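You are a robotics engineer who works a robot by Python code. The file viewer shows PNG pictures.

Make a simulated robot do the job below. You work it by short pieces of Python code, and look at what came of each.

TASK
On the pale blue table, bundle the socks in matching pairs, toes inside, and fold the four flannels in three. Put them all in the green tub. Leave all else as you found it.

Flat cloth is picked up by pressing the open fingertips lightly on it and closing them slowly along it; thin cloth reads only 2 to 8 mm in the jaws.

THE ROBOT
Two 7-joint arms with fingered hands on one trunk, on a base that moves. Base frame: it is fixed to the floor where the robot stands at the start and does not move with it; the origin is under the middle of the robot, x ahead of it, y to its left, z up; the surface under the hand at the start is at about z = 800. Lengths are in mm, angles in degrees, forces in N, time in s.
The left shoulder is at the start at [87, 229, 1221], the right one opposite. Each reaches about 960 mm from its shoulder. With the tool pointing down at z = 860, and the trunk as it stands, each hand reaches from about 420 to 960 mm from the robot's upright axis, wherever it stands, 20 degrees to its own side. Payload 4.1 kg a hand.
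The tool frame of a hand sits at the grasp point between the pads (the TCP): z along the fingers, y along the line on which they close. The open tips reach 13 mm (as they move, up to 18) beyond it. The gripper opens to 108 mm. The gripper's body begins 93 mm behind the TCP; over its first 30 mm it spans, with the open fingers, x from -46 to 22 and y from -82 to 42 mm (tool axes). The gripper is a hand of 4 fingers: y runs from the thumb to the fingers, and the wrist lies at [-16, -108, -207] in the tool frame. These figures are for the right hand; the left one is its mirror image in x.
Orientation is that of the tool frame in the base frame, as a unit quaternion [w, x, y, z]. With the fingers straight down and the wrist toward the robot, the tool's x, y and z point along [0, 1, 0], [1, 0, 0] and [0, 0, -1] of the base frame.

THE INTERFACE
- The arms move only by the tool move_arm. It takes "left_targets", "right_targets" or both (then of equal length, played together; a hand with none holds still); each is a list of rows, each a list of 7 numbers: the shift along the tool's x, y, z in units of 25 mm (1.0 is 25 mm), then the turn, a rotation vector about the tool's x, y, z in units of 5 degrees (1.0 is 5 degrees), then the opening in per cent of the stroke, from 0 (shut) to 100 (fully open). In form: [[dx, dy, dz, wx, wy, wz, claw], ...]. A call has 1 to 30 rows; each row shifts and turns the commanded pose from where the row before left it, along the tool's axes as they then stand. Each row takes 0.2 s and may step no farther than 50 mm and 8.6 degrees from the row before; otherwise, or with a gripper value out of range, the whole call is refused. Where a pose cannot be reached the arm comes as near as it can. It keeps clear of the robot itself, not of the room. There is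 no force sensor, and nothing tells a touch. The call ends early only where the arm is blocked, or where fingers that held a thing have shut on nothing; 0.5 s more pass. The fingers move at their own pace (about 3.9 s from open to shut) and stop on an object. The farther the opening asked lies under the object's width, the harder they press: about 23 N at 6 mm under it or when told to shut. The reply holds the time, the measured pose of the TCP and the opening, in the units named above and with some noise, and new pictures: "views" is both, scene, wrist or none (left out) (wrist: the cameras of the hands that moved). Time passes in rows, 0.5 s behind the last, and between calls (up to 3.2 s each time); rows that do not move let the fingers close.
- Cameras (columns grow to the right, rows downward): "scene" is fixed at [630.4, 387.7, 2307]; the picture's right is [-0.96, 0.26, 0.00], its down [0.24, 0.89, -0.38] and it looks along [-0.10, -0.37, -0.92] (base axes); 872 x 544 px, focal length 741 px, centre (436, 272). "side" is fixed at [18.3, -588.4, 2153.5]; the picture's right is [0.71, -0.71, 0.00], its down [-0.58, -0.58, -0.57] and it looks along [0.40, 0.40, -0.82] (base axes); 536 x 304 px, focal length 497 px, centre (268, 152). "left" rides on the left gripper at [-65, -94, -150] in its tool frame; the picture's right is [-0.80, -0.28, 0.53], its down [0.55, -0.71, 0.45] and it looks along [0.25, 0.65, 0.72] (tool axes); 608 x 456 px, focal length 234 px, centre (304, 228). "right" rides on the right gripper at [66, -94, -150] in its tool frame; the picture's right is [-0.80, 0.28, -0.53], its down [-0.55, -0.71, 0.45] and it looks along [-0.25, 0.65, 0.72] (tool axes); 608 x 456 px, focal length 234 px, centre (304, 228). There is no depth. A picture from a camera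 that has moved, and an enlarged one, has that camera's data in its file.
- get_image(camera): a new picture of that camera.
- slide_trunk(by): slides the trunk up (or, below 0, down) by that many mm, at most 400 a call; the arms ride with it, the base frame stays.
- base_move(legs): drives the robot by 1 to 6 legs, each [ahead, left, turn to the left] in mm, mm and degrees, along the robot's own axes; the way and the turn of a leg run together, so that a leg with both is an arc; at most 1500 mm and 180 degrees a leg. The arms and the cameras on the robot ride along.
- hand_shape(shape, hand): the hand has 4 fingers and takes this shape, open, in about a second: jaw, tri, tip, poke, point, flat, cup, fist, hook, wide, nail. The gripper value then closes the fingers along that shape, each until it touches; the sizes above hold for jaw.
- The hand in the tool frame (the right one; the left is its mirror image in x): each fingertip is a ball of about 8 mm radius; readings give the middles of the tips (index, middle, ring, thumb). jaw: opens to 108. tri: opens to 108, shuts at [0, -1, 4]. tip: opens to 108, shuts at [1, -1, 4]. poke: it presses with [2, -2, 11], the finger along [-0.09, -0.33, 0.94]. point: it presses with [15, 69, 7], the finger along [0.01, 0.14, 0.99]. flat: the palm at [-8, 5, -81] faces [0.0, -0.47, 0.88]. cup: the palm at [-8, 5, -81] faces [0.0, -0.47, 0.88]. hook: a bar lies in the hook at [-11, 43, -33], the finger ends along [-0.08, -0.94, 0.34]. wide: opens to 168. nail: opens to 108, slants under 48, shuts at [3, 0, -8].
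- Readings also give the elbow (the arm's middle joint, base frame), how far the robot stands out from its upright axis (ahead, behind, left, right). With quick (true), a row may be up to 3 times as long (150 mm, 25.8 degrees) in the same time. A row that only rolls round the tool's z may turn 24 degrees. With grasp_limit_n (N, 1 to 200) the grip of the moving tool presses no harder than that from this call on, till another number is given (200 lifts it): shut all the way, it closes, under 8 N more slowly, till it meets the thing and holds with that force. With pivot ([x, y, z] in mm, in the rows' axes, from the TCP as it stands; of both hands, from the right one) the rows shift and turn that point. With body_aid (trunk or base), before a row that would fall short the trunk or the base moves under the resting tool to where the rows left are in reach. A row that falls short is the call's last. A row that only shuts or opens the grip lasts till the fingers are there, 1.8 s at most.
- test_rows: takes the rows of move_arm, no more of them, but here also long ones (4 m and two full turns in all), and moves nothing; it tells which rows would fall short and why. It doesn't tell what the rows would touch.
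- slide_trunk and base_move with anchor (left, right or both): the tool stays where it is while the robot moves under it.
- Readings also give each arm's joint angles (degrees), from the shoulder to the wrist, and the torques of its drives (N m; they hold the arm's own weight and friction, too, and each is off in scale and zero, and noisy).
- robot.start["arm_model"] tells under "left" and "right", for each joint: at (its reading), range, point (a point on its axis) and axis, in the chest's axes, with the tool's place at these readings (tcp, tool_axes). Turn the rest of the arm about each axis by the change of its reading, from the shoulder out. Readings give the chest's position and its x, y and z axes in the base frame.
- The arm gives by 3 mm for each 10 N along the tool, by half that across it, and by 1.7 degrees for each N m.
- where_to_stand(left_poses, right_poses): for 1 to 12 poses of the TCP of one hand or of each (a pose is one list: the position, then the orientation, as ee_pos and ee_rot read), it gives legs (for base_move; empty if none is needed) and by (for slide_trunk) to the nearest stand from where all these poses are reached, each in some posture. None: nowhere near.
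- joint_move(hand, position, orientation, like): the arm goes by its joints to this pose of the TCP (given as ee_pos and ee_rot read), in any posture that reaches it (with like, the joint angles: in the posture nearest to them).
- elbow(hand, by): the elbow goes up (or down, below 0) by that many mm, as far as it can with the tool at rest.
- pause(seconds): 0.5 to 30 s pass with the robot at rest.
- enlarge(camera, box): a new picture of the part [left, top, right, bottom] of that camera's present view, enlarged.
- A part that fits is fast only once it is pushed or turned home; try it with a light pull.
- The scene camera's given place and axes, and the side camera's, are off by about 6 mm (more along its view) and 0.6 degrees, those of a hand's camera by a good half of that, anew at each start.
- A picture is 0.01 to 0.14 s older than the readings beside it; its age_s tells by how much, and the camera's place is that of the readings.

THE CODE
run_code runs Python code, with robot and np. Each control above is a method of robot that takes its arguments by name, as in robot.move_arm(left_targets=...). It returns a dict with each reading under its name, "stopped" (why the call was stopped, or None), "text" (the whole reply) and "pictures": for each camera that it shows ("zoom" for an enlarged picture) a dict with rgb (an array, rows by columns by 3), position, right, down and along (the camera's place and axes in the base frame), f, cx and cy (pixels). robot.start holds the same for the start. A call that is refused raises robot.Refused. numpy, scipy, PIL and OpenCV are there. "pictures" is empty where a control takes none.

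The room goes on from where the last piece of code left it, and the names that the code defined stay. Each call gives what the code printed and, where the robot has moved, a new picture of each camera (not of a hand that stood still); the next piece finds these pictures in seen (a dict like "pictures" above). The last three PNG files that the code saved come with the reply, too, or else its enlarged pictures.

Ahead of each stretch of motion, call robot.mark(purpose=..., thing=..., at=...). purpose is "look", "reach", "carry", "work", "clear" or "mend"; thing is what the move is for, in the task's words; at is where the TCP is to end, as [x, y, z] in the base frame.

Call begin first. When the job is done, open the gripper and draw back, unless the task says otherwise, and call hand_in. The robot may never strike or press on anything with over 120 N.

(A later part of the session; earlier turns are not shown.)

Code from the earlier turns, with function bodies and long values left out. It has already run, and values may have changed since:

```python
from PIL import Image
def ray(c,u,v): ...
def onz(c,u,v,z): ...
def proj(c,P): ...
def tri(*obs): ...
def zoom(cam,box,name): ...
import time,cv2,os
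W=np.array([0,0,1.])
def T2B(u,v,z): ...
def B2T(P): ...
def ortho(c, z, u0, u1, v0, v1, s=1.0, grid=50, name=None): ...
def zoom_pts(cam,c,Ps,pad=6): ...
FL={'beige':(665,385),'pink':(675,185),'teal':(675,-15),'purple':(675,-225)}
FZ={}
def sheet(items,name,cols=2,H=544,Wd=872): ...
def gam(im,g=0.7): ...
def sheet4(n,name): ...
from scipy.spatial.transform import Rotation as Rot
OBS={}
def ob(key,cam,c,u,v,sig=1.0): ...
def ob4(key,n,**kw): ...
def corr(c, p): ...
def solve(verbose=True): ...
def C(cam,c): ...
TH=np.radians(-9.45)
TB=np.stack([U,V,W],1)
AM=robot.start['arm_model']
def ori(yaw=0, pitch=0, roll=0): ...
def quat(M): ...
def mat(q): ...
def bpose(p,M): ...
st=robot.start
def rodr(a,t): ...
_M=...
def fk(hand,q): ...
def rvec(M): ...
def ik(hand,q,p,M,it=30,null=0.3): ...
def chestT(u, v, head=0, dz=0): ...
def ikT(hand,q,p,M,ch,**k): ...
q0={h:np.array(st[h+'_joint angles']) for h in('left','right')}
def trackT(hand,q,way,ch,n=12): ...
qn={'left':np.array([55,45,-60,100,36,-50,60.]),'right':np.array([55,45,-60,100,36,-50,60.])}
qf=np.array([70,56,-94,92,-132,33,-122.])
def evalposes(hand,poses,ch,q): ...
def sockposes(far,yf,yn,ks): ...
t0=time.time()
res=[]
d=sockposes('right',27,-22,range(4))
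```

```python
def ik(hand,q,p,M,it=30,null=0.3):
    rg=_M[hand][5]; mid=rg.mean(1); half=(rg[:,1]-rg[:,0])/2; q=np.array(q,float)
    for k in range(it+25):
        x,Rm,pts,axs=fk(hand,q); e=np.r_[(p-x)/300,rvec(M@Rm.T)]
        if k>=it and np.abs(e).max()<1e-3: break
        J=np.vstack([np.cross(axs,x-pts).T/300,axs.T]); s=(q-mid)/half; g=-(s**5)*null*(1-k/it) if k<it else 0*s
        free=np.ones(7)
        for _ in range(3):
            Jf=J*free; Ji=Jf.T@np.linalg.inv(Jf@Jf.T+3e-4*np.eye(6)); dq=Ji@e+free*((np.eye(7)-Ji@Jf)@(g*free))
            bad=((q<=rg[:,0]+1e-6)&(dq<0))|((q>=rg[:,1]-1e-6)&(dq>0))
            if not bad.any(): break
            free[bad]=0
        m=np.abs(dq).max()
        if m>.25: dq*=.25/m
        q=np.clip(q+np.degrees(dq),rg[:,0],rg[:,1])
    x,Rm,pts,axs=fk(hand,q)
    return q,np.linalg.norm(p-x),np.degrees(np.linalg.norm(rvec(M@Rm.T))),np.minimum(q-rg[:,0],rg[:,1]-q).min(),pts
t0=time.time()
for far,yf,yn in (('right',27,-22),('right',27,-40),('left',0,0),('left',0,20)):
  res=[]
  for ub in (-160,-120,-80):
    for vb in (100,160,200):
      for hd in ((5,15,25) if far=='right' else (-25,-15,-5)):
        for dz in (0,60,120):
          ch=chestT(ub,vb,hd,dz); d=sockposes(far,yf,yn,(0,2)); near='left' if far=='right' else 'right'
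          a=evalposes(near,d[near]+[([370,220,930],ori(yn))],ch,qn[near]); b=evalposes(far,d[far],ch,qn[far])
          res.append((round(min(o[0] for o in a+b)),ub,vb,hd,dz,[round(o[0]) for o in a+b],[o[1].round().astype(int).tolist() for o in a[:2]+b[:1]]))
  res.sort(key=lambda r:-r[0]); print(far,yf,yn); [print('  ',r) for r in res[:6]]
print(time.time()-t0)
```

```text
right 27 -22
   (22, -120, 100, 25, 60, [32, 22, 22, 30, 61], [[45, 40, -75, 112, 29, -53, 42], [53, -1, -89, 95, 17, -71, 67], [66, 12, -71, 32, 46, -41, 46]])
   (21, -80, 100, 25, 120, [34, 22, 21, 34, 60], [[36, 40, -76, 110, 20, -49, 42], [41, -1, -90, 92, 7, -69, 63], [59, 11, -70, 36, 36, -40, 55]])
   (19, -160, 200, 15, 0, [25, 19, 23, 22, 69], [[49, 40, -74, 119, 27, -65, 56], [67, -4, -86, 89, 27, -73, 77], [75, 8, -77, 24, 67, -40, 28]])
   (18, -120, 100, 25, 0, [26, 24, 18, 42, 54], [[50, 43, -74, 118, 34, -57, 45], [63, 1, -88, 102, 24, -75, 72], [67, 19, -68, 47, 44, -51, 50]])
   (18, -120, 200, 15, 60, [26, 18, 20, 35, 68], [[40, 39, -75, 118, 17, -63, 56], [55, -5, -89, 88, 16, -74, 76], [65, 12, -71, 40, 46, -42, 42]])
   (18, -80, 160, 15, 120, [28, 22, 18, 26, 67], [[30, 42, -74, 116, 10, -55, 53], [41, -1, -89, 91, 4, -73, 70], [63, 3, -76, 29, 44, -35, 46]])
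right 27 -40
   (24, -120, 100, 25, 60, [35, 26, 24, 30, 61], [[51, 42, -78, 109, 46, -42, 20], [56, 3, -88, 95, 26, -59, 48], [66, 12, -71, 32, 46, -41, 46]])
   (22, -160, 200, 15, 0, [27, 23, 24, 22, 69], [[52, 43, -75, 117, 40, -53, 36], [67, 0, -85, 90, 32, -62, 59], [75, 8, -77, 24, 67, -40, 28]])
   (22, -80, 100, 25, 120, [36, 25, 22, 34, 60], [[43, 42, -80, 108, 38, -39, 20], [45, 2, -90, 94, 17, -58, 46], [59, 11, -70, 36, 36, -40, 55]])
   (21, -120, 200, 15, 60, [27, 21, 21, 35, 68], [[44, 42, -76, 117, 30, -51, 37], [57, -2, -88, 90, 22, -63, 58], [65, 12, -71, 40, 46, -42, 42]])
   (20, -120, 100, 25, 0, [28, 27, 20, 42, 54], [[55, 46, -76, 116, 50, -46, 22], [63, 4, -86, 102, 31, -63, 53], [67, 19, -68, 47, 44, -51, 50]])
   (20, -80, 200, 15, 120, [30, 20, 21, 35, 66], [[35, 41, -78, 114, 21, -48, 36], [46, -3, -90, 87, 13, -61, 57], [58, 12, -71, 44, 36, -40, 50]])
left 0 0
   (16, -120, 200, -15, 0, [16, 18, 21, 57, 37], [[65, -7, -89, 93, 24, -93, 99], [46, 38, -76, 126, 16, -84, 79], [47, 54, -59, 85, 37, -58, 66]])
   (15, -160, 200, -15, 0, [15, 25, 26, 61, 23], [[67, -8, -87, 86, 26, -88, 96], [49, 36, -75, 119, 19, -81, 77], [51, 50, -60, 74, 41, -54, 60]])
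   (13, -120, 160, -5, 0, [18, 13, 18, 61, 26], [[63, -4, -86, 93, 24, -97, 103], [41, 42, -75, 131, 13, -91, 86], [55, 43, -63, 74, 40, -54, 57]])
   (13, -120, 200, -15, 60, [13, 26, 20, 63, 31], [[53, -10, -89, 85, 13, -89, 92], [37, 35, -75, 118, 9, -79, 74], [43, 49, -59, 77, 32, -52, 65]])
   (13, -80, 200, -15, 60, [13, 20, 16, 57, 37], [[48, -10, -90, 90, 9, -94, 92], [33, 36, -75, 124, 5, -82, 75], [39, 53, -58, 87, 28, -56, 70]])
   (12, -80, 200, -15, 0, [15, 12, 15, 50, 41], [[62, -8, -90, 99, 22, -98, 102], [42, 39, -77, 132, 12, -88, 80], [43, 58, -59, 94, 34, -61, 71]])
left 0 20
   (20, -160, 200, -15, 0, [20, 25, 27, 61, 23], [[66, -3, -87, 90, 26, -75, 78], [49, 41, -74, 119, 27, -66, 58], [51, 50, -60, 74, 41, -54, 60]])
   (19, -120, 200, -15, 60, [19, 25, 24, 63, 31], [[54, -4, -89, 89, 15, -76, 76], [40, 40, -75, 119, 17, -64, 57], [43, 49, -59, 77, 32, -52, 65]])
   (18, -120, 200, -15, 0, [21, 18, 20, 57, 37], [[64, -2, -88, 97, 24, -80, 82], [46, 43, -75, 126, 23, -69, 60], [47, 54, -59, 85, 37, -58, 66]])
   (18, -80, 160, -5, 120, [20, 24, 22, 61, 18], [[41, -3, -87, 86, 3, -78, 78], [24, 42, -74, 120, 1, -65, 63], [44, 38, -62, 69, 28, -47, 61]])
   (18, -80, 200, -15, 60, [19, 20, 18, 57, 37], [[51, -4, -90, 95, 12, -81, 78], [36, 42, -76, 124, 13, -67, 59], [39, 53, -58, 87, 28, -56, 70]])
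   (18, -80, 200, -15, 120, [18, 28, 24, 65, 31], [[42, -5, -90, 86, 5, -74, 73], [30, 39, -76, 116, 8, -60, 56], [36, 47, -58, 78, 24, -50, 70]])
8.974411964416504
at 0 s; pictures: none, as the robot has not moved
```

```python
res=[]
for yn in (-30,-45):
  for ub in (-140,-110,-80):
    for vb in (50,80,110):
      for hd in (9.45,15,20,25):
        for dz in (0,50,100):
          ch=chestT(ub,vb,hd,dz); d=sockposes('right',27,yn,(0,3))
          a=evalposes('left',d['left']+[([370,220,930],ori(yn))],ch,qn['left']); b=evalposes('right',d['right']+[([400,-400,830],ori(0)),([400,-520,830],ori(-10))],ch,qn['right'])
          res.append((round(min(o[0] for o in a+b)),yn,ub,vb,hd,dz,[round(o[0]) for o in a+b],a[1][1].round().astype(int).tolist(),a[1][4][3].round().tolist()))
res.sort(key=lambda r:-r[0]); [print('  ',r) for r in res[:14]]
import inspect
print([m for m in dir(robot) if not m.startswith('_')])
```

```text
Traceback (most recent call last):
  File "code15", line 10, in <module>
    res.append((round(min(o[0] for o in a+b)),yn,ub,vb,hd,dz,[round(o[0]) for o in a+b],a[1][1].round().astype(int).tolist(),a[1][4][3].round().tolist()))
                                                                                                                             ~~~~^^^
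IndexError: tuple index out of range
at 0 s; pictures: none, as the robot has not moved
```

```python
res=[]
for yn in (-30,-45):
  for ub in (-140,-110,-80):
    for vb in (50,80,110):
      for hd in (9.45,15,20,25):
        for dz in (0,50,100):
          ch=chestT(ub,vb,hd,dz); d=sockposes('right',27,yn,(0,3))
          a=evalposes('left',d['left']+[([370,220,930],ori(yn))],ch,qn['left']); b=evalposes('right',d['right']+[([400,-400,830],ori(0)),([400,-520,830],ori(-10))],ch,qn['right'])
          res.append((round(min(o[0] for o in a+b)),yn,ub,vb,hd,dz,[round(o[0]) for o in a+b],a[1][1].round().astype(int).tolist(),a[1][2][3].round().tolist()))
res.sort(key=lambda r:-r[0]); [print('  ',r) for r in res[:14]]
print([m for m in dir(robot) if not m.startswith('_')])
```

```text
(6, -45, -80, 110, 20, 100, [30, 6, 18, 28, 60, 12, 13], [54, -17, -94, 74, 22, -55, 54], [207.0, 277.0, 1056.0])
   (3, -30, -80, 80, 25, 100, [32, 3, 19, 32, 57, 3, 5], [50, -20, -96, 75, 15, -64, 65], [176.0, 254.0, 1043.0])
   (3, -30, -80, 110, 20, 100, [29, 3, 16, 28, 60, 12, 13], [52, -20, -95, 72, 15, -64, 69], [195.0, 259.0, 1049.0])
   (3, -45, -80, 80, 25, 100, [34, 6, 20, 32, 57, 3, 5], [53, -17, -95, 76, 23, -55, 50], [188.0, 271.0, 1052.0])
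   (1, -45, -80, 110, 25, 100, [33, 1, 21, 39, 58, 2, 9], [54, -22, -96, 70, 24, -53, 51], [188.0, 270.0, 1061.0])
   (0, -30, -80, 50, 20, 0, [18, 15, 7, 26, 48, 8, 0], [66, -8, -91, 97, 25, -75, 75], [257.0, 273.0, 1013.0])
   (0, -30, -80, 50, 25, 0, [22, 11, 10, 37, 44, 1, 0], [67, -12, -92, 94, 26, -72, 74], [239.0, 271.0, 1020.0])
   (0, -30, -80, 80, 20, 0, [17, 11, 7, 34, 48, 2, 0], [68, -12, -92, 92, 26, -73, 77], [258.0, 273.0, 1023.0])
   (0, -45, -80, 50, 20, 0, [21, 18, 9, 26, 48, 8, 0], [66, -5, -90, 98, 29, -65, 60], [260.0, 291.0, 1017.0])
   (0, -45, -80, 50, 25, 0, [24, 13, 13, 37, 44, 1, 0], [68, -10, -91, 94, 32, -62, 58], [242.0, 289.0, 1025.0])
   (0, -45, -80, 80, 20, 0, [19, 14, 9, 34, 48, 2, 0], [68, -9, -90, 93, 31, -64, 61], [263.0, 291.0, 1026.0])
   (-2, -45, -110, 110, 25, 100, [38, -2, 26, 27, 64, 7, 12], [63, -23, -99, 65, 31, -46, 55], [181.0, 263.0, 1096.0])
   (-3, -30, -110, 80, 25, 0, [25, 6, 16, 39, 51, 4, -3], [72, -17, -92, 84, 30, -67, 73], [215.0, 266.0, 1041.0])
   (-3, -45, -110, 80, 25, 0, [28, 8, 19, 39, 51, 4, -3], [72, -15, -91, 84, 36, -57, 57], [219.0, 283.0, 1045.0])
['Refused', 'start']
at 0 s; pictures: none, as the robot has not moved
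```

```python
from scipy.interpolate import PchipInterpolator
ST=dict(robot.start); HANDS=('left','right'); TIPLOG=[]
def upd(r):
    for k,v in r.items():
        if k not in('pictures','text'): ST[k]=v
    for h in HANDS:
        if h+'_fingertips' in r: TIPLOG.append((h,r.get(h+'_shape'),r[h+'_finger_gap'],r[h+'_fingertips']))
    return r
def meas(h): return B2T(ST[h+'_ee_pos']),TB.T@mat(ST[h+'_ee_rot'])
CMD={}
def sync(hs=HANDS):
    for h in hs:
        p,M=meas(h); CMD[h]=[p,M,CMD[h][2] if h in CMD else 100]
sync()
def chestnow():
    A=np.array(ST['chest axes']).T; return B2T(ST['chest position']),TB.T@A
def ypr(M):
    y=np.degrees(np.arctan2(-M[0,0],M[1,0])); D=ori(y).T@M; e=Rot.from_matrix(D).as_euler('XYZ',degrees=True); return np.array([y,-e[0],e[1]])
def show(hs=HANDS):
    for h in hs:
        p,M=meas(h); print(h,'at',p.round(1),'ypr',ypr(M).round(1),'err',(p-CMD[h][0]).round(1),'gap',ST[h+'_finger_gap'],'q',np.round(ST[h+'_joint angles']).astype(int).tolist(),'elbow',B2T(ST[h+'_elbow']).round())
    c,A=chestnow(); print('t',ST['clock'],'chest',c.round(),'head',round(np.degrees(np.arctan2(A[1,0],A[0,0])),1),'stopped',ST.get('stopped'))
BOX={'shelf':([583,-316,1176],[810,520,1203]),'wall':([802,-2000,0],[900,2000,2500]),'table':([296,-620,760],[802,495,799]),'wood':([-500,490,760],[802,1300,800]),
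 'tubL':([325,-347,800],[770,-333,892]),'tubR':([325,-595,800],[770,-581,892]),'tubN':([323,-595,800],[337,-333,892]),'tubF':([758,-595,800],[772,-333,892]),'sill':([745,-1500,900],[810,-320,1100])}
def hand_spheres(h,p,M,g=100):
    s=1 if h=='right' else -1; o=8+54*g/100
    L=[([-10*s,o*.6+20,-50],26),([-4*s,-o*.6-10,-50],18),([-12*s,-10,-115],45),([-14*s,-60,-160],48),([66*s,-94,-150],32)]
    return [(p+M@np.array(a,float),r) for a,r in L]
def arm_spheres(pts):
    return [(pts[5],55)]+[(pts[5]*(1-t)+pts[3]*t,55) for t in(.25,.5,.75)]+[(pts[3],70)]+[(pts[3]*.5+pts[1]*.5,65)]
def clear(sph):
    best=(1e9,None)
    for c,r in sph:
        for n,(a,b) in BOX.items():
            d=np.linalg.norm(np.maximum(np.maximum(np.array(a)-c,c-np.array(b)),0))-r
            if d<best[0]: best=(d,n)
    return best
def rr(w):
    a=np.linalg.norm(w); return rodr(w/a,a) if a>1e-9 else np.eye(3)
def curve(h,wps,ts=None):
    # waypoints (p, M, grip); None keeps the last value
    P=[CMD[h][0]];Ms=[CMD[h][1]];G=[CMD[h][2]]
    for w in wps:
        w=list(w)+[None]*(3-len(w))
        P.append(P[-1] if w[0] is None else np.array(w[0],float)); Ms.append(Ms[-1] if w[1] is None else w[1]); G.append(G[-1] if w[2] is None else w[2])
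    dw=[rvec(b@a.T) for a,b in zip(Ms[:-1],Ms[1:])]
    return np.array(P),Ms,np.array(G,float),dw
def plan(L=None,R=None,step=35,rstep=6.5,n=None,ts=None,ease=True,lin=False):
    cs={h:curve(h,w) for h,w in(('left',L),('right',R)) if w}
    same=len({len(c[0]) for c in cs.values()})==1
    seg={h:np.maximum(np.maximum(np.linalg.norm(np.diff(c[0],axis=0),axis=1)/step,np.degrees(np.linalg.norm(c[3],axis=1))/rstep),.3) for h,c in cs.items()}
    if same: m=np.max(list(seg.values()),0); seg={h:m for h in seg}
    if ts is not None: seg={h:np.array(ts,float) for h in seg}
    N=n or int(np.ceil(max(s.sum() for s in seg.values())+(1.5 if ease else 0)))
    while True:
        w=np.ones(N)
        if ease and N>=4: w[0]=w[-1]=.4; w[1]=w[-2]=.8
        s=np.cumsum(w)/w.sum(); out={}; ok=True
        for h,(P,Ms,G,dw) in cs.items():
            T=np.r_[0,np.cumsum(seg[h])]/seg[h].sum()
            ps=np.stack([np.interp(s,T,P[:,k]) for k in range(3)],1) if lin or len(P)==2 else PchipInterpolator(T,P)(s)
            tr=[]
            for si,p in zip(s,ps):
                i=min(np.searchsorted(T,si,side='left')-1,len(dw)-1); f=(si-T[i])/(T[i+1]-T[i]); tr.append((p,rr(dw[i]*f)@Ms[i],G[i+1]))
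            out[h]=tr
            for r_ in torows(h,tr):
                if np.linalg.norm(r_[:3])*25>49 or np.linalg.norm(r_[3:6])*5>8.4: ok=False
        if ok: return out
        N+=1
def torows(h,tr):
    p0,M0,_=CMD[h]; rows=[]
    for p,M,g in tr:
        rows.append([float(x) for x in np.r_[M0.T@(p-p0)/25,np.degrees(rvec(M0.T@M))/5,g]]); p0,M0=p,M
    return rows
def check(pl,verbose=True):
    ch=chestnow(); S={}
    for h in HANDS:
        q=np.array(ST[h+'_joint angles']); worst=(1e9,None,0); mg=1e9; em=0; S[h]=[]
        for i,(p,M,g) in enumerate(pl.get(h,[CMD[h]])):
            q,e1,e2,m,pts=ikT(h,q,p,M,ch,it=4,null=.25); sp=hand_spheres(h,p,M,g)+arm_spheres(pts); S[h].append(sp); d,nm=clear(sp)
            if d<worst[0]: worst=(round(d),nm,i)
            mg=min(mg,m); em=max(em,e1)
        if verbose and h in pl: print(h,len(pl[h]),'rows; clearance',worst,'joint margin',round(mg),'err',round(em),'q',q.round().astype(int).tolist())
    n=max(len(s) for s in S.values()); dm=1e9
    for i in range(n):
        a=S['left'][min(i,len(S['left'])-1)]; b=S['right'][min(i,len(S['right'])-1)]
        dm=min(dm,min(np.linalg.norm(c-d)-r-s for c,r in a for d,s in b))
    rows={h+'_targets':torows(h,tr) for h,tr in pl.items()}; bad=False
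    if len(next(iter(rows.values())))<=30:
        t=robot.test_rows(**rows); msg=[l for l in t['text'].split('\n') if 'fingertips at the last' not in l]; bad=any('would fall short: row' in l for l in msg)
        if verbose or bad: print('arms apart',round(dm),'|',' | '.join(msg))
    else: print('arms apart',round(dm),'(over 30 rows: not tested)')
    return not bad
def run(pl,test=True,verbose=True,**kw):
    if test and not check(pl,verbose): raise RuntimeError('rows would fall short')
    n=len(next(iter(pl.values())))
    for a in range(0,n,30):
        r=upd(robot.move_arm(**{h+'_targets':torows(h,tr[a:a+30]) for h,tr in pl.items()},**kw))
        for h,tr in pl.items(): CMD[h]=list(tr[a:a+30][-1])
        if r['stopped']: print('STOPPED',r['text']); raise RuntimeError(r['stopped'])
    return r
def go(L=None,R=None,step=35,rstep=6.5,n=None,ts=None,ease=True,lin=False,**kw): return run(plan(L,R,step,rstep,n,ts,ease,lin),**kw)
def mark(purpose,thing,at): robot.mark(purpose=purpose,thing=thing,at=[float(x) for x in TB@np.array(at,float)])
def legto(u,v,head):
    x,y,a=ST['robot x, y, heading']; t=TB@np.array([u,v,0.]); d=t[:2]-[x,y]; turn=head+np.degrees(TH)-a
    m=np.radians(a+turn/2); k=1/np.sinc(turn/360)
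    return [float(k*(np.cos(m)*d[0]+np.sin(m)*d[1])),float(k*(-np.sin(m)*d[0]+np.cos(m)*d[1])),float(turn)]
print(legto(-120,110,22))
ch=chestT(-120,110,22,50)
qe,e1,e2,mg,pts=ikT('right',qn['right'],[440,-40,1020],ori(27),ch); print(qe.round(),e1,mg,pts[3].round())
for s in np.linspace(0,1,11):
    q=q0['right']*(1-s)+qe*s; p,M,pts,_=fk('right',q); p=ch[1]@p+ch[0]; M=ch[1]@M; pts=pts@ch[1].T+ch[0]
    print(round(s,1),p.round(),M[:,2].round(1),clear(hand_spheres('right',p,M)+arm_spheres(pts)+[(p,70)]))
```

```text
[-87.20884474854938, 137.75260893184296, 12.75]
[  14.   35.    8.  144.   42. -115.   27.] 14.151262603757582 0.0 [ 232. -242.  944.]
0.0 [ 417.  -21. 1441.] [-0.  0. -1.] (np.float64(219.50939340844235), 'shelf')
0.1 [ 378.  117. 1441.] [-0.2  0.4 -0.9] (np.float64(243.79176829854197), 'shelf')
0.2 [ 314.  214. 1471.] [-0.5  0.7 -0.6] (np.float64(269.8735179380349), 'shelf')
0.3 [ 274.  256. 1533.] [-0.7  0.7  0. ] (np.float64(218.3514440583025), 'shelf')
0.4 [ 296.  252. 1597.] [-0.5  0.6  0.6] (np.float64(165.38997806749532), 'shelf')
0.5 [ 382.  218. 1618.] [0.  0.4 0.9] (np.float64(122.8111427448614), 'shelf')
0.6 [ 492.  173. 1566.] [0.6 0.2 0.8] (np.float64(110.53144627612943), 'shelf')
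0.7 [ 575.  125. 1444.] [1.  0.1 0.2] (np.float64(133.38231768947944), 'shelf')
0.8 [ 597.   74. 1286.] [ 0.9  0.  -0.4] (np.float64(12.703662966610182), 'shelf')
0.9 [ 551.   19. 1133.] [ 0.5 -0.  -0.9] (np.float64(-16.627269629540258), 'shelf')
1.0 [ 454.  -40. 1017.] [-0.  0. -1.] (np.float64(69.23220801965948), 'tubN')
at 0 s; pictures: none, as the robot has not moved
```

```python
mark('reach','red socks',[368,30,900])
r=upd(robot.base_move(legs=[legto(-120,110,22)])); print(r['text']); sync(); show()
pl=plan(L=[([400,290,1200],ori(-5),70),([385,130,980],ori(-25),45),([368,50,900],ori(-28),45)],
        R=[([450,-70,1230],ori(27),70),([470,-90,1020],ori(30),55),([490,-80,930],ori(30),55)],step=42)
check(pl)
```

```text
clock: 2.1
left_ee_pos: [398.3, 302.7, 1403.1]
left_ee_rot: [0.0, 0.628, 0.778, -0.002]
left_finger_gap: 107.8
left_shape: jaw
left_fingertips: [[-9.2, 60.7, 4.5], [9.6, 60.8, 3.8], [27.5, 61.9, -0.2], [6.8, -60.8, 3.0]]
left_joint angles: [128.2, 57.1, -68.4, 107.4, 101.7, -98.0, 80.4]
left_joint torques: [17.94, 2.33, 6.81, -7.98, -1.74, 0.17, -0.12]
left_elbow: [138.0, 566.0, 1481.0]
right_ee_pos: [409.5, -85.6, 1392.6]
right_ee_rot: [0.0, 0.629, 0.777, -0.001]
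right_finger_gap: 108.0
right_shape: jaw
right_fingertips: [[9.2, 61.6, 3.8], [-9.8, 61.8, 4.8], [-28.0, 62.0, 0.1], [-7.2, -61.2, 1.7]]
right_joint angles: [129.5, 93.5, -78.1, 98.1, -75.0, 97.4, -144.8]
right_joint torques: [12.47, -5.7, 5.07, -4.91, 0.5, -0.73, -0.05]
right_elbow: [188.0, -380.0, 1408.0]
trunk travel left (down, up): [-694.0, 246.0]
robot x, y, heading: [-99.3, 123.2, 12.0]
stands out: [610.0, 290.0, 460.0, 620.0]
chest position: [-98.9, 131.7, 1188.6]
chest axes: [[0.9776, 0.2102, -0.0025], [-0.2102, 0.9776, -0.0064], [0.0011, 0.0067, 1.0]]
left at [ 343.2  364.  1403.1] ypr [21.6 -0.2 -0.1] err [0. 0. 0.] gap 107.8 q [128, 57, -68, 107, 102, -98, 80] elbow [  43.  581. 1481.]
right at [ 418.   -17.2 1392.6] ypr [21.5 -0.1 -0.1] err [0. 0. 0.] gap 108.0 q [130, 94, -78, 98, -75, 97, -145] elbow [ 248. -344. 1408.]
t 2.1 chest [-119.  114. 1189.] head 21.6 stopped None
left 17 rows; clearance (118, 'shelf', 7) joint margin 17 err 0 q [86, 13, -92, 115, 38, -67, 84]
right 17 rows; clearance (55, 'shelf', 9) joint margin 16 err 0 q [70, 101, -87, 119, -110, 34, -141]
arms apart 73 | every row is in reach
at 2 s; pictures: scene, right, left, side
```

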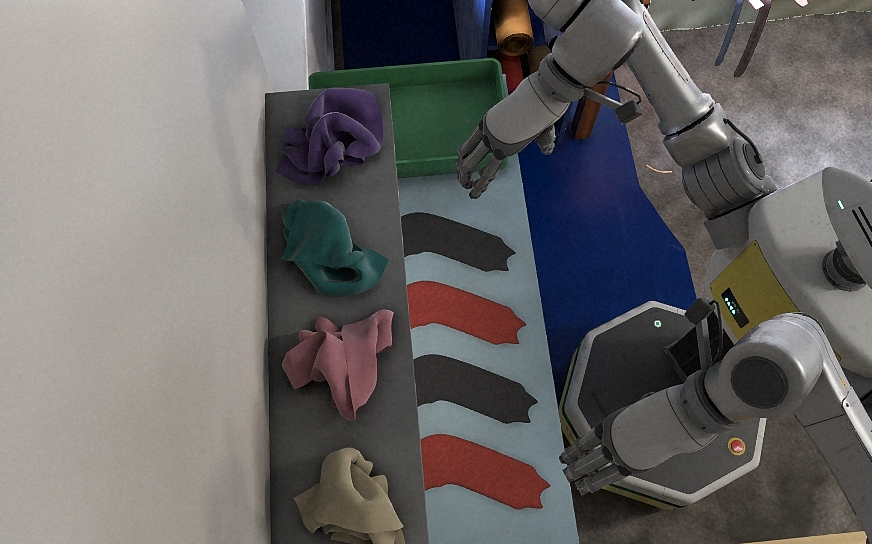

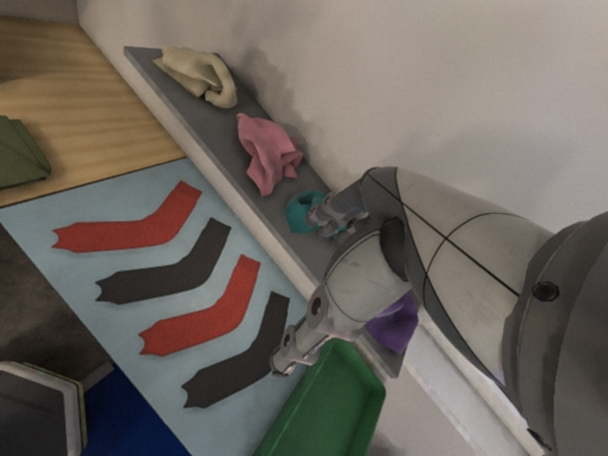

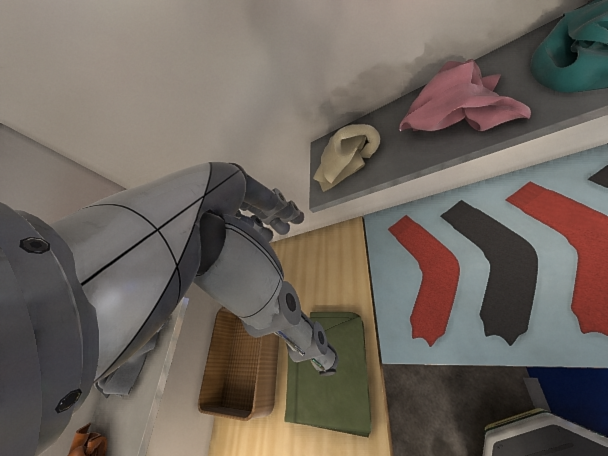

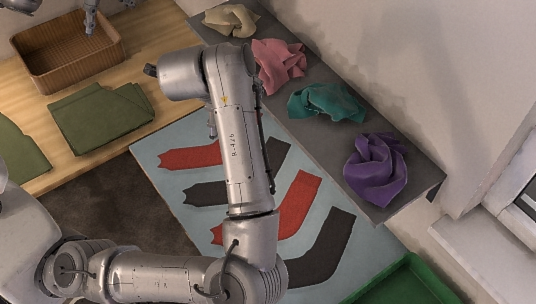

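```python
DIRS={'toeA':(-1,0),'toeB':(-.6,.8),'cuffL':(-.1,1),'cuffR':(1,-.2)}
def sockpt(k,n):
    b={'toeA':(336,354.4),'toeB':(357,394.6),'cuffL':(705,409.8),'cuffR':(741,343)}[n]; return b[0],b[1]-165*k
def getfeat(cam,items,zz=803,h=22):
    c0=robot.get_image(camera=cam)['pictures'][cam]; tiles=[]
    for k,n in items:
        u,v=sockpt(k,n); d=DIRS[n]
        z=zoom_pts(cam,C(cam,c0),[T2B(u+a,v+b,zz) for a in(-h,h) for b in(-h,h)]); zc=C(cam,z)
        s=3; im=ortho(zc,zz,u-h,u+h,v-h,v+h,s,grid=0)
        g=cv2.GaussianBlur(im[...,1].astype(np.float32),(0,0),1.5); ok=im.sum(2)>0
        lo,hi=np.percentile(g[ok],5),np.percentile(g[ok],70)
        m=cv2.morphologyEx(((g<(lo+hi)/2)&ok).astype(np.uint8),cv2.MORPH_OPEN,np.ones((3,3)))
        ys,xs=np.nonzero(m); uu=u+h-(ys+.5)/s; vv=v+h-(xs+.5)/s
        sco=uu*d[0]+vv*d[1]; sco[np.hypot(uu-u,vv-v)>18]=-1e9
        i=sco>sco.max()-0.7; pu,pv=uu[i].mean(),vv[i].mean(); q=proj(C(cam,c0),T2B(pu,pv,zz))
        ob(('T',k,n),cam,c0,q[0],q[1],0.5)
        cv2.circle(im,(int((v+h-pv)*s),int((u+h-pu)*s)),3,(0,255,0),1); cv2.putText(im,f'{cam}{k}{n}',(2,12),0,.4,(255,255,0),1); tiles.append(im)
    return tiles
def tilesave(tiles,name,n=9):
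    while len(tiles)%n: tiles.append(np.zeros_like(tiles[0]))
    Image.fromarray(np.vstack([np.hstack(tiles[i:i+n]) for i in range(0,len(tiles),n)])).save(name)
t=getfeat('left',[(k,n) for k in(0,1) for n in DIRS]+[(2,'cuffL'),(2,'cuffR')])+getfeat('right',[(k,n) for k in range(4) for n in DIRS])+getfeat('scene',[(3,'toeA'),(3,'toeB')])+getfeat('side',[(k,n) for k in(2,3) for n in('cuffL','cuffR')])
tilesave(t,'o1.png')
CP,X=solve()
FZ1={}
for n,(u,v) in FL.items():
    for cam in ('scene','side','left','right'):
        if cam=='left' and n in('teal','purple'): continue
        FZ1[n,cam]=zoom_pts(cam,C(cam,seen[cam]),[T2B(u+20+a,v+b,z) for a in(-95,95) for b in(-100,100) for z in (1200,1240)],pad=0)
FZ0=FZ; FZ=FZ1; sheet4('beige','z1.png'); FZ=FZ0
sheet([gam(FZ1[n,'side']['rgb']) for n in ('teal','purple')],'z2.png',H=304,Wd=536)
run(pl); show()
```

```text
rms 0.5251986756476605 zt 803.6982165294709 +- 3.738787466641351
scene [-5.59  4.56  3.64 -0.53 -0.51 -0.48]
side [-0.04 -2.55 -0.94  0.32 -0.12 -0.24]
left [ 2.24  0.09 -1.83  0.13 -0.59  0.24]
right [ 0.48  0.35 -3.94 -0.06  0.06 -0.23]
left 17 rows; clearance (118, 'shelf', 7) joint margin 17 err 0 q [86, 13, -92, 115, 38, -67, 84]
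right 17 rows; clearance (55, 'shelf', 9) joint margin 16 err 0 q [70, 101, -87, 119, -110, 34, -141]
arms apart 73 | every row is in reach
left at [367.3  48.9 898.9] ypr [-27.8   0.1  -0.1] err [-0.7 -1.1 -1.1] gap 49.6 q [86, 12, -93, 114, 38, -67, 85] elbow [ 252.  443. 1163.]
right at [489.5 -81.7 929.5] ypr [29.8 -0.1 -0.2] err [-0.5 -1.7 -0.5] gap 58.5 q [89, 102, -110, 118, -110, 30, -140] elbow [ 248. -392. 1308.]
t 6.6 chest [-119.  112. 1188.] head 21.6 stopped None
at 7 s; pictures: scene, right, left, side, o1.png, z1.png, z2.png
```

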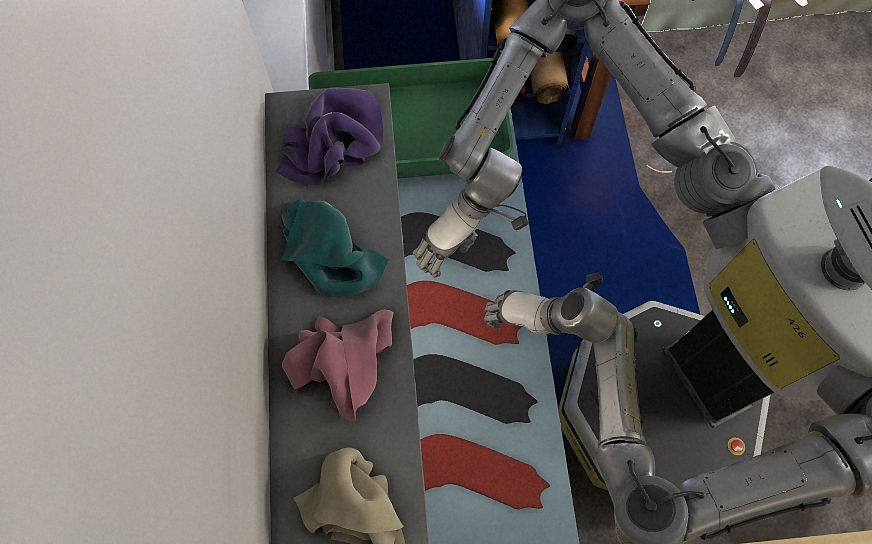

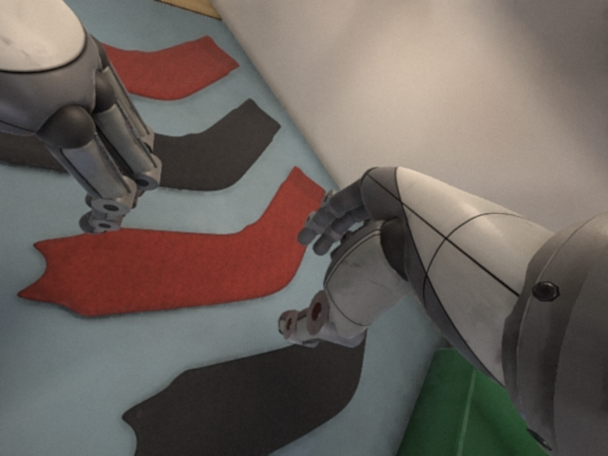

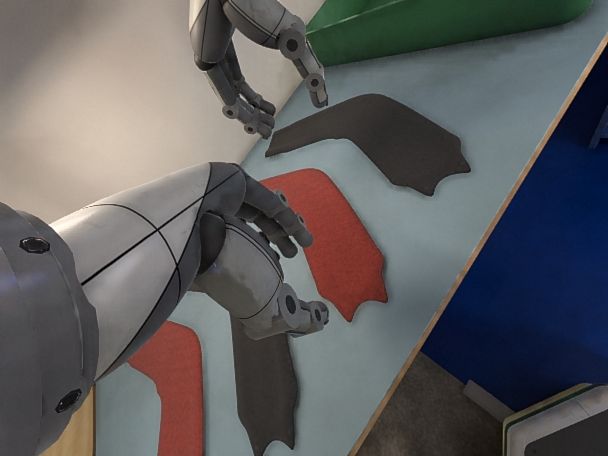

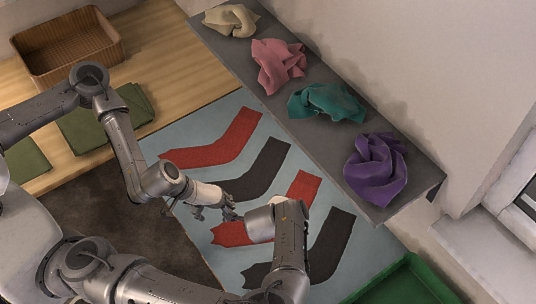

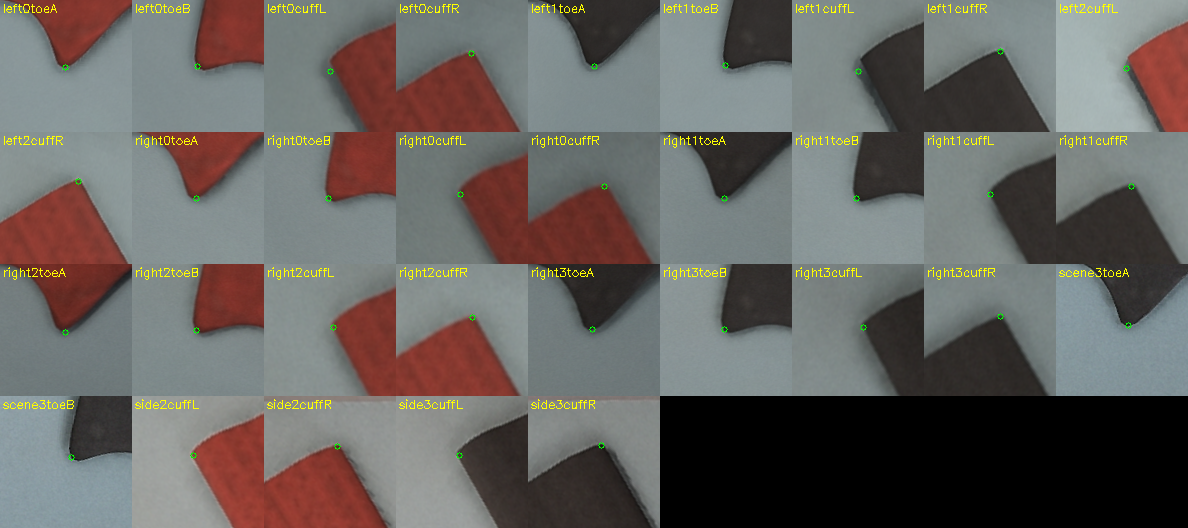

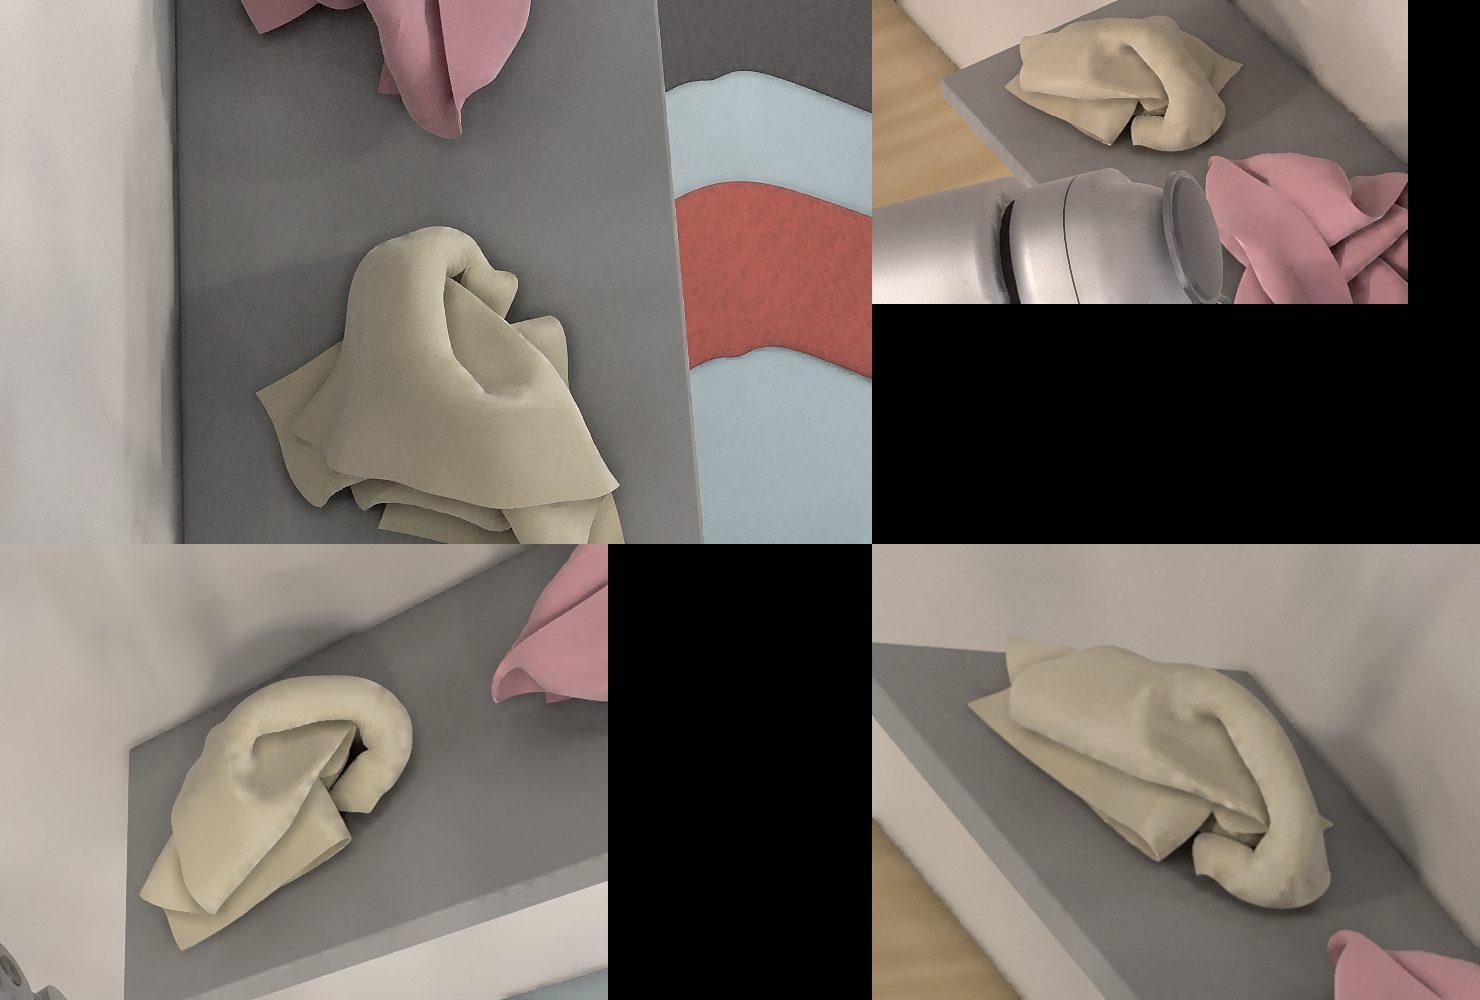

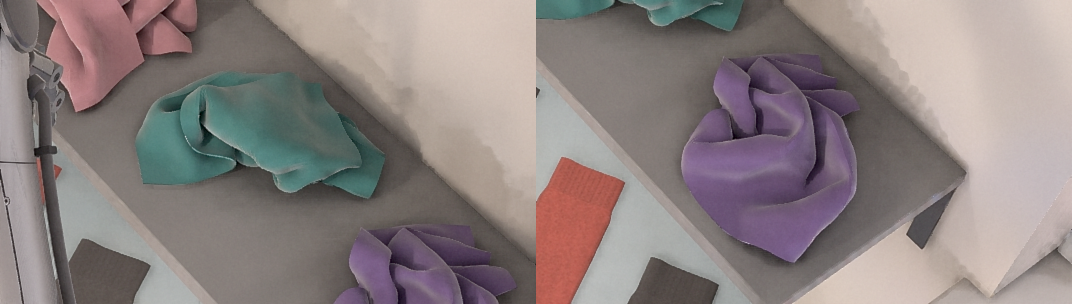

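```python
t=getfeat('left',[(k,n) for k in(1,2,3) for n in('toeA','toeB')]+[(3,'cuffL')],zz=803)+getfeat('right',[(k,n) for k in(0,1) for n in('cuffL','cuffR')]+[(2,'cuffL'),(2,'toeA'),(2,'toeB'),(3,'toeB')],zz=803)
tilesave(t,'o1.png')
CP,X=solve()
for k in X: print(k,B2T(X[k]).round(1))
print(TIPLOG[-2:])
ch=chestnow(); qs=np.array(ST['right_joint angles'])
for tgt in ([600,-40,900],[660,10,880]):
    qa,*_=ikT('right',qs,tgt,ori(27),ch,null=.1); qb=qa+[0,0,0,0,180,0,180]; qb[5]*=-1
    qe,e1,e2,mg,pts=ikT('right',qb,tgt,ori(27),ch,null=.5); print(qa.round(),qe.round(),pts[3].round())
    for s in np.linspace(0,1,9):
        q=qs*(1-s)+qe*s; p,M,pts,_=fk('right',q); p=ch[1]@p+ch[0]; M=ch[1]@M; pts=pts@ch[1].T+ch[0]
        print(round(s,2),p.round(),M[:,2].round(1),np.round(clear(hand_spheres('right',p,M,55)+arm_spheres(pts)+[(p,40)])[0]))
```

```text
rms 0.8999953153207666 zt 802.9798775708998 +- 2.1175953027375836
scene [-5.63  4.04  2.81 -0.64 -0.51 -0.49]
side [-0.58 -2.49 -0.62  0.38 -0.14 -0.26]
left [ 1.66  0.36 -2.55  0.11 -0.79  0.19]
right [-0.85 -0.71 -3.32 -0.02  0.   -0.23]
('T', 0, 'toeA') [336.3 357.2 802.9]
('T', 0, 'toeB') [357.3 397.5 802.9]
('T', 1, 'toeA') [336.6 192.  802.6]
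('T', 1, 'toeB') [359.6 231.7 803.8]
('T', 2, 'toeA') [337.3  26.5 802.5]
('T', 2, 'toeB') [358.4  67.  802.3]
('T', 3, 'toeA') [ 338.4 -138.1  803. ]
('T', 3, 'toeB') [359.1 -97.7 803.1]
('T', 0, 'cuffL') [706.8 414.1 803.4]
('T', 2, 'cuffL') [707.6  82.4 803.4]
('T', 1, 'cuffL') [707.  248.4 803.3]
('T', 3, 'cuffL') [707.5 -83.7 802.9]
('T', 0, 'cuffR') [745.9 343.3 802.8]
('T', 1, 'cuffR') [746.3 178.6 802.9]
('T', 2, 'cuffR') [747.5  13.  802.9]
('T', 3, 'cuffR') [ 747.5 -152.2  802.9]
('F', 'p1') [ 682.1  124.8 1202.9]
('F', 'p2') [ 717.4  108.  1207.3]
('F', 'p3') [ 602.   110.7 1204.8]
('F', 't1') [ 603.    21.2 1202.2]
('F', 't2') [ 772.6   11.9 1222.9]
('F', 'u1') [ 612.9 -296.9 1214. ]
('F', 'shfar') [ 799.8 -318.2 1202.7]
('F', 'shnear') [ 580.5 -314.7 1209.6]
[('left', 'jaw', 49.6, [[-8.2, 32.2, 3.9], [9.9, 32.2, 4.3], [27.6, 32.8, -0.2], [3.1, -32.6, 3.2]]), ('right', 'jaw', 58.5, [[8.2, 36.8, 4.4], [-10.7, 37.8, 4.1], [-26.8, 38.4, -0.1], [-3.7, -36.9, 2.7]])]
[  83.   85. -104.   98. -103.   29. -143.] [ 58.  86. -81. 118.  45. -41.  64.] [ 315. -361. 1220.]
0.0 [490. -89. 927.] [-0.  0. -1.] 88.0
0.12 [469.   4. 967.] [-0.2  0.5 -0.8] 110.0
0.25 [ 487.   65. 1029.] [-0.1  0.9 -0.4] 83.0
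0.38 [ 536.   85. 1081.] [0.3 1.  0.1] 29.0
0.5 [ 596.   68. 1098.] [0.7 0.7 0.2] 20.0
0.62 [ 641.   32. 1075.] [ 1.   0.3 -0. ] 47.0
0.75 [ 656.   -6. 1022.] [ 0.9 -0.1 -0.5] 33.0
0.88 [639. -31. 958.] [ 0.5 -0.2 -0.9] 38.0
1.0 [600. -40. 900.] [ 0. -0. -1.] 45.0
[  82.   73. -103.   83.  -96.   28. -149.] [ 62.  75. -82. 105.  49. -41.  60.] [ 363. -307. 1187.]
0.0 [490. -89. 927.] [-0.  0. -1.] 88.0
0.12 [480.   9. 968.] [-0.2  0.5 -0.8] 101.0
0.25 [ 508.   76. 1031.] [-0.1  0.9 -0.4] 65.0
0.38 [ 566.  102. 1084.] [0.3 1.  0.1] 2.0
0.5 [ 635.   91. 1102.] [0.7 0.7 0.2] -0.0
0.62 [ 689.   59. 1076.] [ 1.   0.3 -0. ] 15.0
0.75 [ 711.   27. 1018.] [ 0.9 -0.1 -0.5] 3.0
0.88 [699.   9. 946.] [ 0.5 -0.2 -0.9] 7.0
1.0 [660.  10. 880.] [ 0. -0. -1.] 35.0
at 7 s; pictures: o1.png
```

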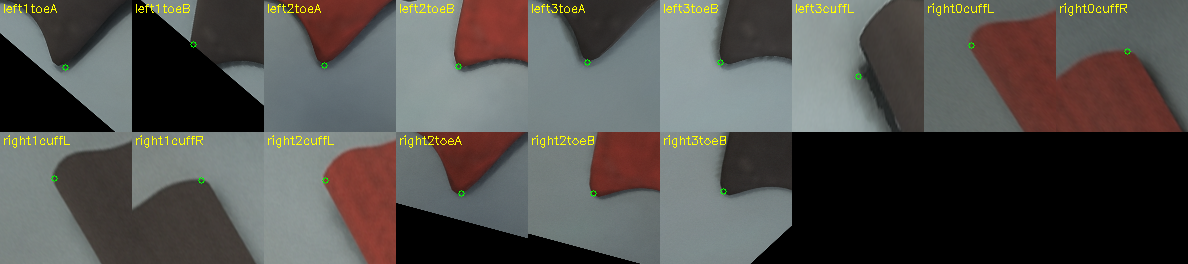

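```python
for k in [('T',1,'toeB'),('T',3,'cuffL')]: OBS[k].pop()
for k in [('T',0,'cuffL'),('T',0,'cuffR'),('T',1,'cuffL'),('T',1,'cuffR'),('T',2,'cuffL')]: o=OBS[k].pop(); OBS[k].append(o[:4]+(1.5,))
CP,X=solve()
for yaw,pit in ((45,10),(50,10),(50,15),(55,15),(45,18)):
    pl=plan(R=[([535,-70,915],ori(yaw,pit),50)]); print(yaw,pit); check(pl)
qa=np.array(ST['right_joint angles'])
for p,M,g in plan(R=[([535,-70,915],ori(50,15),50)])['right']: qa,*_=ikT('right',qa,p,M,ch,it=3,null=.02)
print(qa.round())
for tgt,M in (([535,-70,915],ori(50,15)),([570,-50,900],ori(45,10))):
    qb=qa+[0,0,0,0,180,0,180]; qb[5]*=-1
    qe,e1,e2,mg,pts=ikT('right',qb,tgt,M,ch,null=.05); print(qe.round(),pts[3].round())
    for s in np.linspace(0,1,7):
        q=qa*(1-s)+qe*s; p,M,pts,_=fk('right',q); p=ch[1]@p+ch[0]; M=ch[1]@M; pts=pts@ch[1].T+ch[0]
        print(round(s,2),p.round(),M[:,2].round(1),np.round(clear(hand_spheres('right',p,M,55)+arm_spheres(pts)+[(p,40)])[0]))
```

```text
rms 0.533862315881104 zt 801.6502473935303 +- 2.1625165818406615
scene [-5.85  4.26  2.06 -0.64 -0.52 -0.51]
side [ 0.39 -2.77 -0.82  0.35 -0.16 -0.26]
left [ 1.66 -0.07 -1.04  0.09 -0.7   0.27]
right [-0.23 -0.35 -2.7  -0.02 -0.01 -0.22]
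45 10
right 5 rows; clearance (103, 'shelf', 4) joint margin 0 err 5 q [98, 96, -131, 109, -91, 3, -172]
arms apart 76 | right hand would fall short: row 4, 5 (row 4: joint 7 at its end (1 is at the shoulder); short by 3.0 mm and 1.0 degrees; another posture of the arm reaches the last pose; with body_aid the robot looks for a place from which the rows are in reach)
50 10
right 5 rows; clearance (96, 'shelf', 4) joint margin 0 err 8 q [116, 87, -147, 113, -164, 0, -92]
arms apart 77 | right hand would fall short: row 4 (row 4: joint 7 at its end (1 is at the shoulder); short by 12.0 mm and 6.0 degrees; another posture of the arm reaches the last pose; with body_aid the robot looks for a place from which the rows are in reach)
50 15
right 6 rows; clearance (109, 'shelf', 5) joint margin 0 err 4 q [111, 92, -144, 109, -137, -6, -124]
arms apart 77 | right hand would fall short: row 4, 5, 6 (row 4: joint 7 at its end (1 is at the shoulder); short by 6.0 mm and 3.0 degrees; another posture of the arm reaches the last pose; with body_aid the robot looks for a place from which the rows are in reach)
55 15
right 6 rows; clearance (99, 'shelf', 5) joint margin 0 err 8 q [113, 90, -145, 108, -148, -10, -115]
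arms apart 78 | right hand would fall short: row 4, 5 (row 4: joint 7 at its end (1 is at the shoulder); short by 11.0 mm and 7.0 degrees; another posture of the arm reaches the last pose; with body_aid the robot looks for a place from which the rows are in reach)
45 18
right 6 rows; clearance (115, 'shelf', 0) joint margin 18 err 0 q [91, 98, -122, 110, -119, -2, -145]
arms apart 76 | every row is in reach
[ 112.   91. -145.  108. -134.   -7. -127.]
[ 31.  99. -67. 120.  10.  -5.  74.] [ 234. -418. 1238.]
0.0 [535. -70. 915.] [ 0.2  0.2 -1. ] 76.0
0.17 [512.   0. 939.] [-0.1  0.7 -0.7] 100.0
0.33 [534.  28. 976.] [ 0.1  1.  -0.2] 73.0
0.5 [572.   7. 986.] [0.7 0.8 0.1] 89.0
0.67 [587. -35. 961.] [ 0.9  0.3 -0.2] 120.0
0.83 [567. -65. 928.] [ 0.7  0.  -0.7] 89.0
1.0 [535. -70. 915.] [ 0.2  0.2 -1. ] 76.0
[ 59.  94. -93. 118.  22. -13.  69.] [ 281. -387. 1243.]
0.0 [535. -70. 915.] [ 0.2  0.2 -1. ] 76.0
0.17 [518.   5. 952.] [-0.1  0.7 -0.7] 113.0
0.33 [549.  38. 998.] [ 0.1  1.  -0.2] 56.0
0.5 [ 597.   20. 1013.] [0.7 0.7 0.1] 63.0
0.67 [621. -20. 982.] [ 1.   0.2 -0.2] 92.0
0.83 [605. -48. 934.] [ 0.7 -0.1 -0.7] 81.0
1.0 [570. -50. 900.] [ 0.1  0.1 -1. ] 61.0
at 7 s; pictures: scene, side
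```

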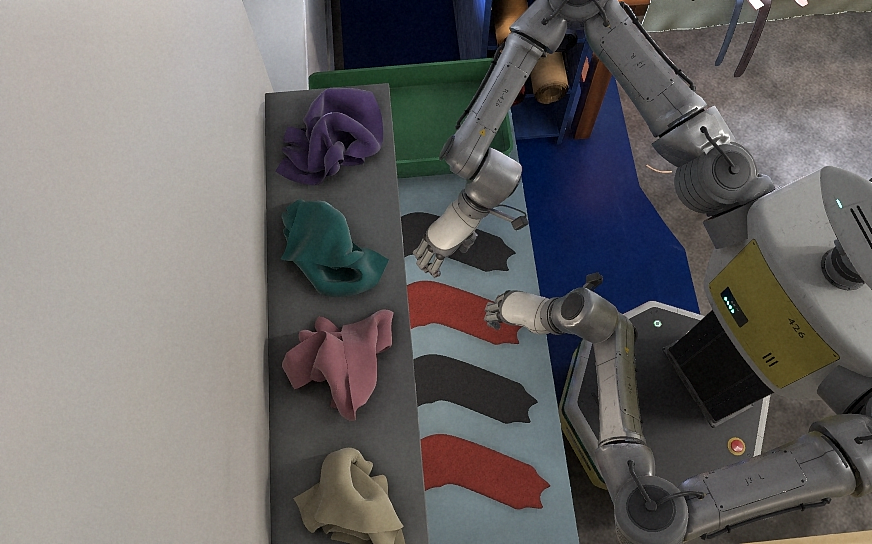

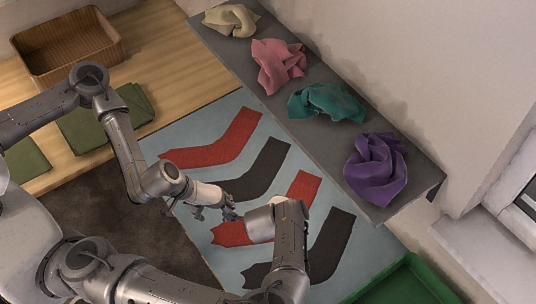

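```python
mark('reach','red sock cuff',[705,45,860])
go(R=[([535,-75,915],ori(44,17),50)]); show(['right'])
ch=chestnow(); qa=np.array(ST['right_joint angles']); tgt=[570,-55,895]; Mt=ori(40,10)
qe,e1,e2,mg,pts=ikT('right',[62,88,-90,116,30,-18,62],tgt,Mt,ch,null=.02); print(qe.round(),pts[3].round())
cl=[]
for s in np.linspace(0,1,13):
    q=qa*(1-s)+qe*s; p,M,pts,_=fk('right',q); p=ch[1]@p+ch[0]; M=ch[1]@M; pts=pts@ch[1].T+ch[0]
    cl.append(round(clear(hand_spheres('right',p,M,55)+arm_spheres(pts)+[(p,40)])[0]))
print(cl)
if min(cl)>35:
    b=bpose(tgt,Mt); r=upd(robot.joint_move(hand='right',position=[float(x) for x in b[:3]],orientation=[float(x) for x in b[3:]],like=[float(x) for x in qe]))
    CMD['right']=[np.array(tgt,float),Mt,50]; show()
```

```text
right 5 rows; clearance (115, 'shelf', 0) joint margin 8 err 0 q [96, 98, -129, 109, -112, -3, -152]
arms apart 77 | every row is in reach
right at [534.2 -76.2 913.8] ypr [43.8 17.3 -0.2] err [-0.8 -1.2 -1.2] gap 54.2 q [99, 97, -134, 108, -108, -7, -155] elbow [ 268. -377. 1314.]
t 8.1 chest [-119.  112. 1189.] head 21.6 stopped None
[ 50.  93. -83. 119.  20. -19.  73.] [ 275. -394. 1229.]
[72, 92, 115, 83, 50, 41, 62, 100, 95, 91, 89, 70, 56]
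left at [367.9  49.3 899.4] ypr [-27.8   0.1  -0.1] err [-0.1 -0.7 -0.6] gap 49.6 q [86, 12, -93, 114, 38, -66, 85] elbow [ 252.  443. 1164.]
right at [570.5 -54.9 894.9] ypr [40.   9.9 -0.3] err [ 0.5  0.1 -0.1] gap 54.2 q [45, 93, -78, 119, 22, -19, 70] elbow [ 269. -396. 1223.]
t 12.8 chest [-119.  113. 1188.] head 21.6 stopped None
at 13 s; pictures: scene, right, side
```

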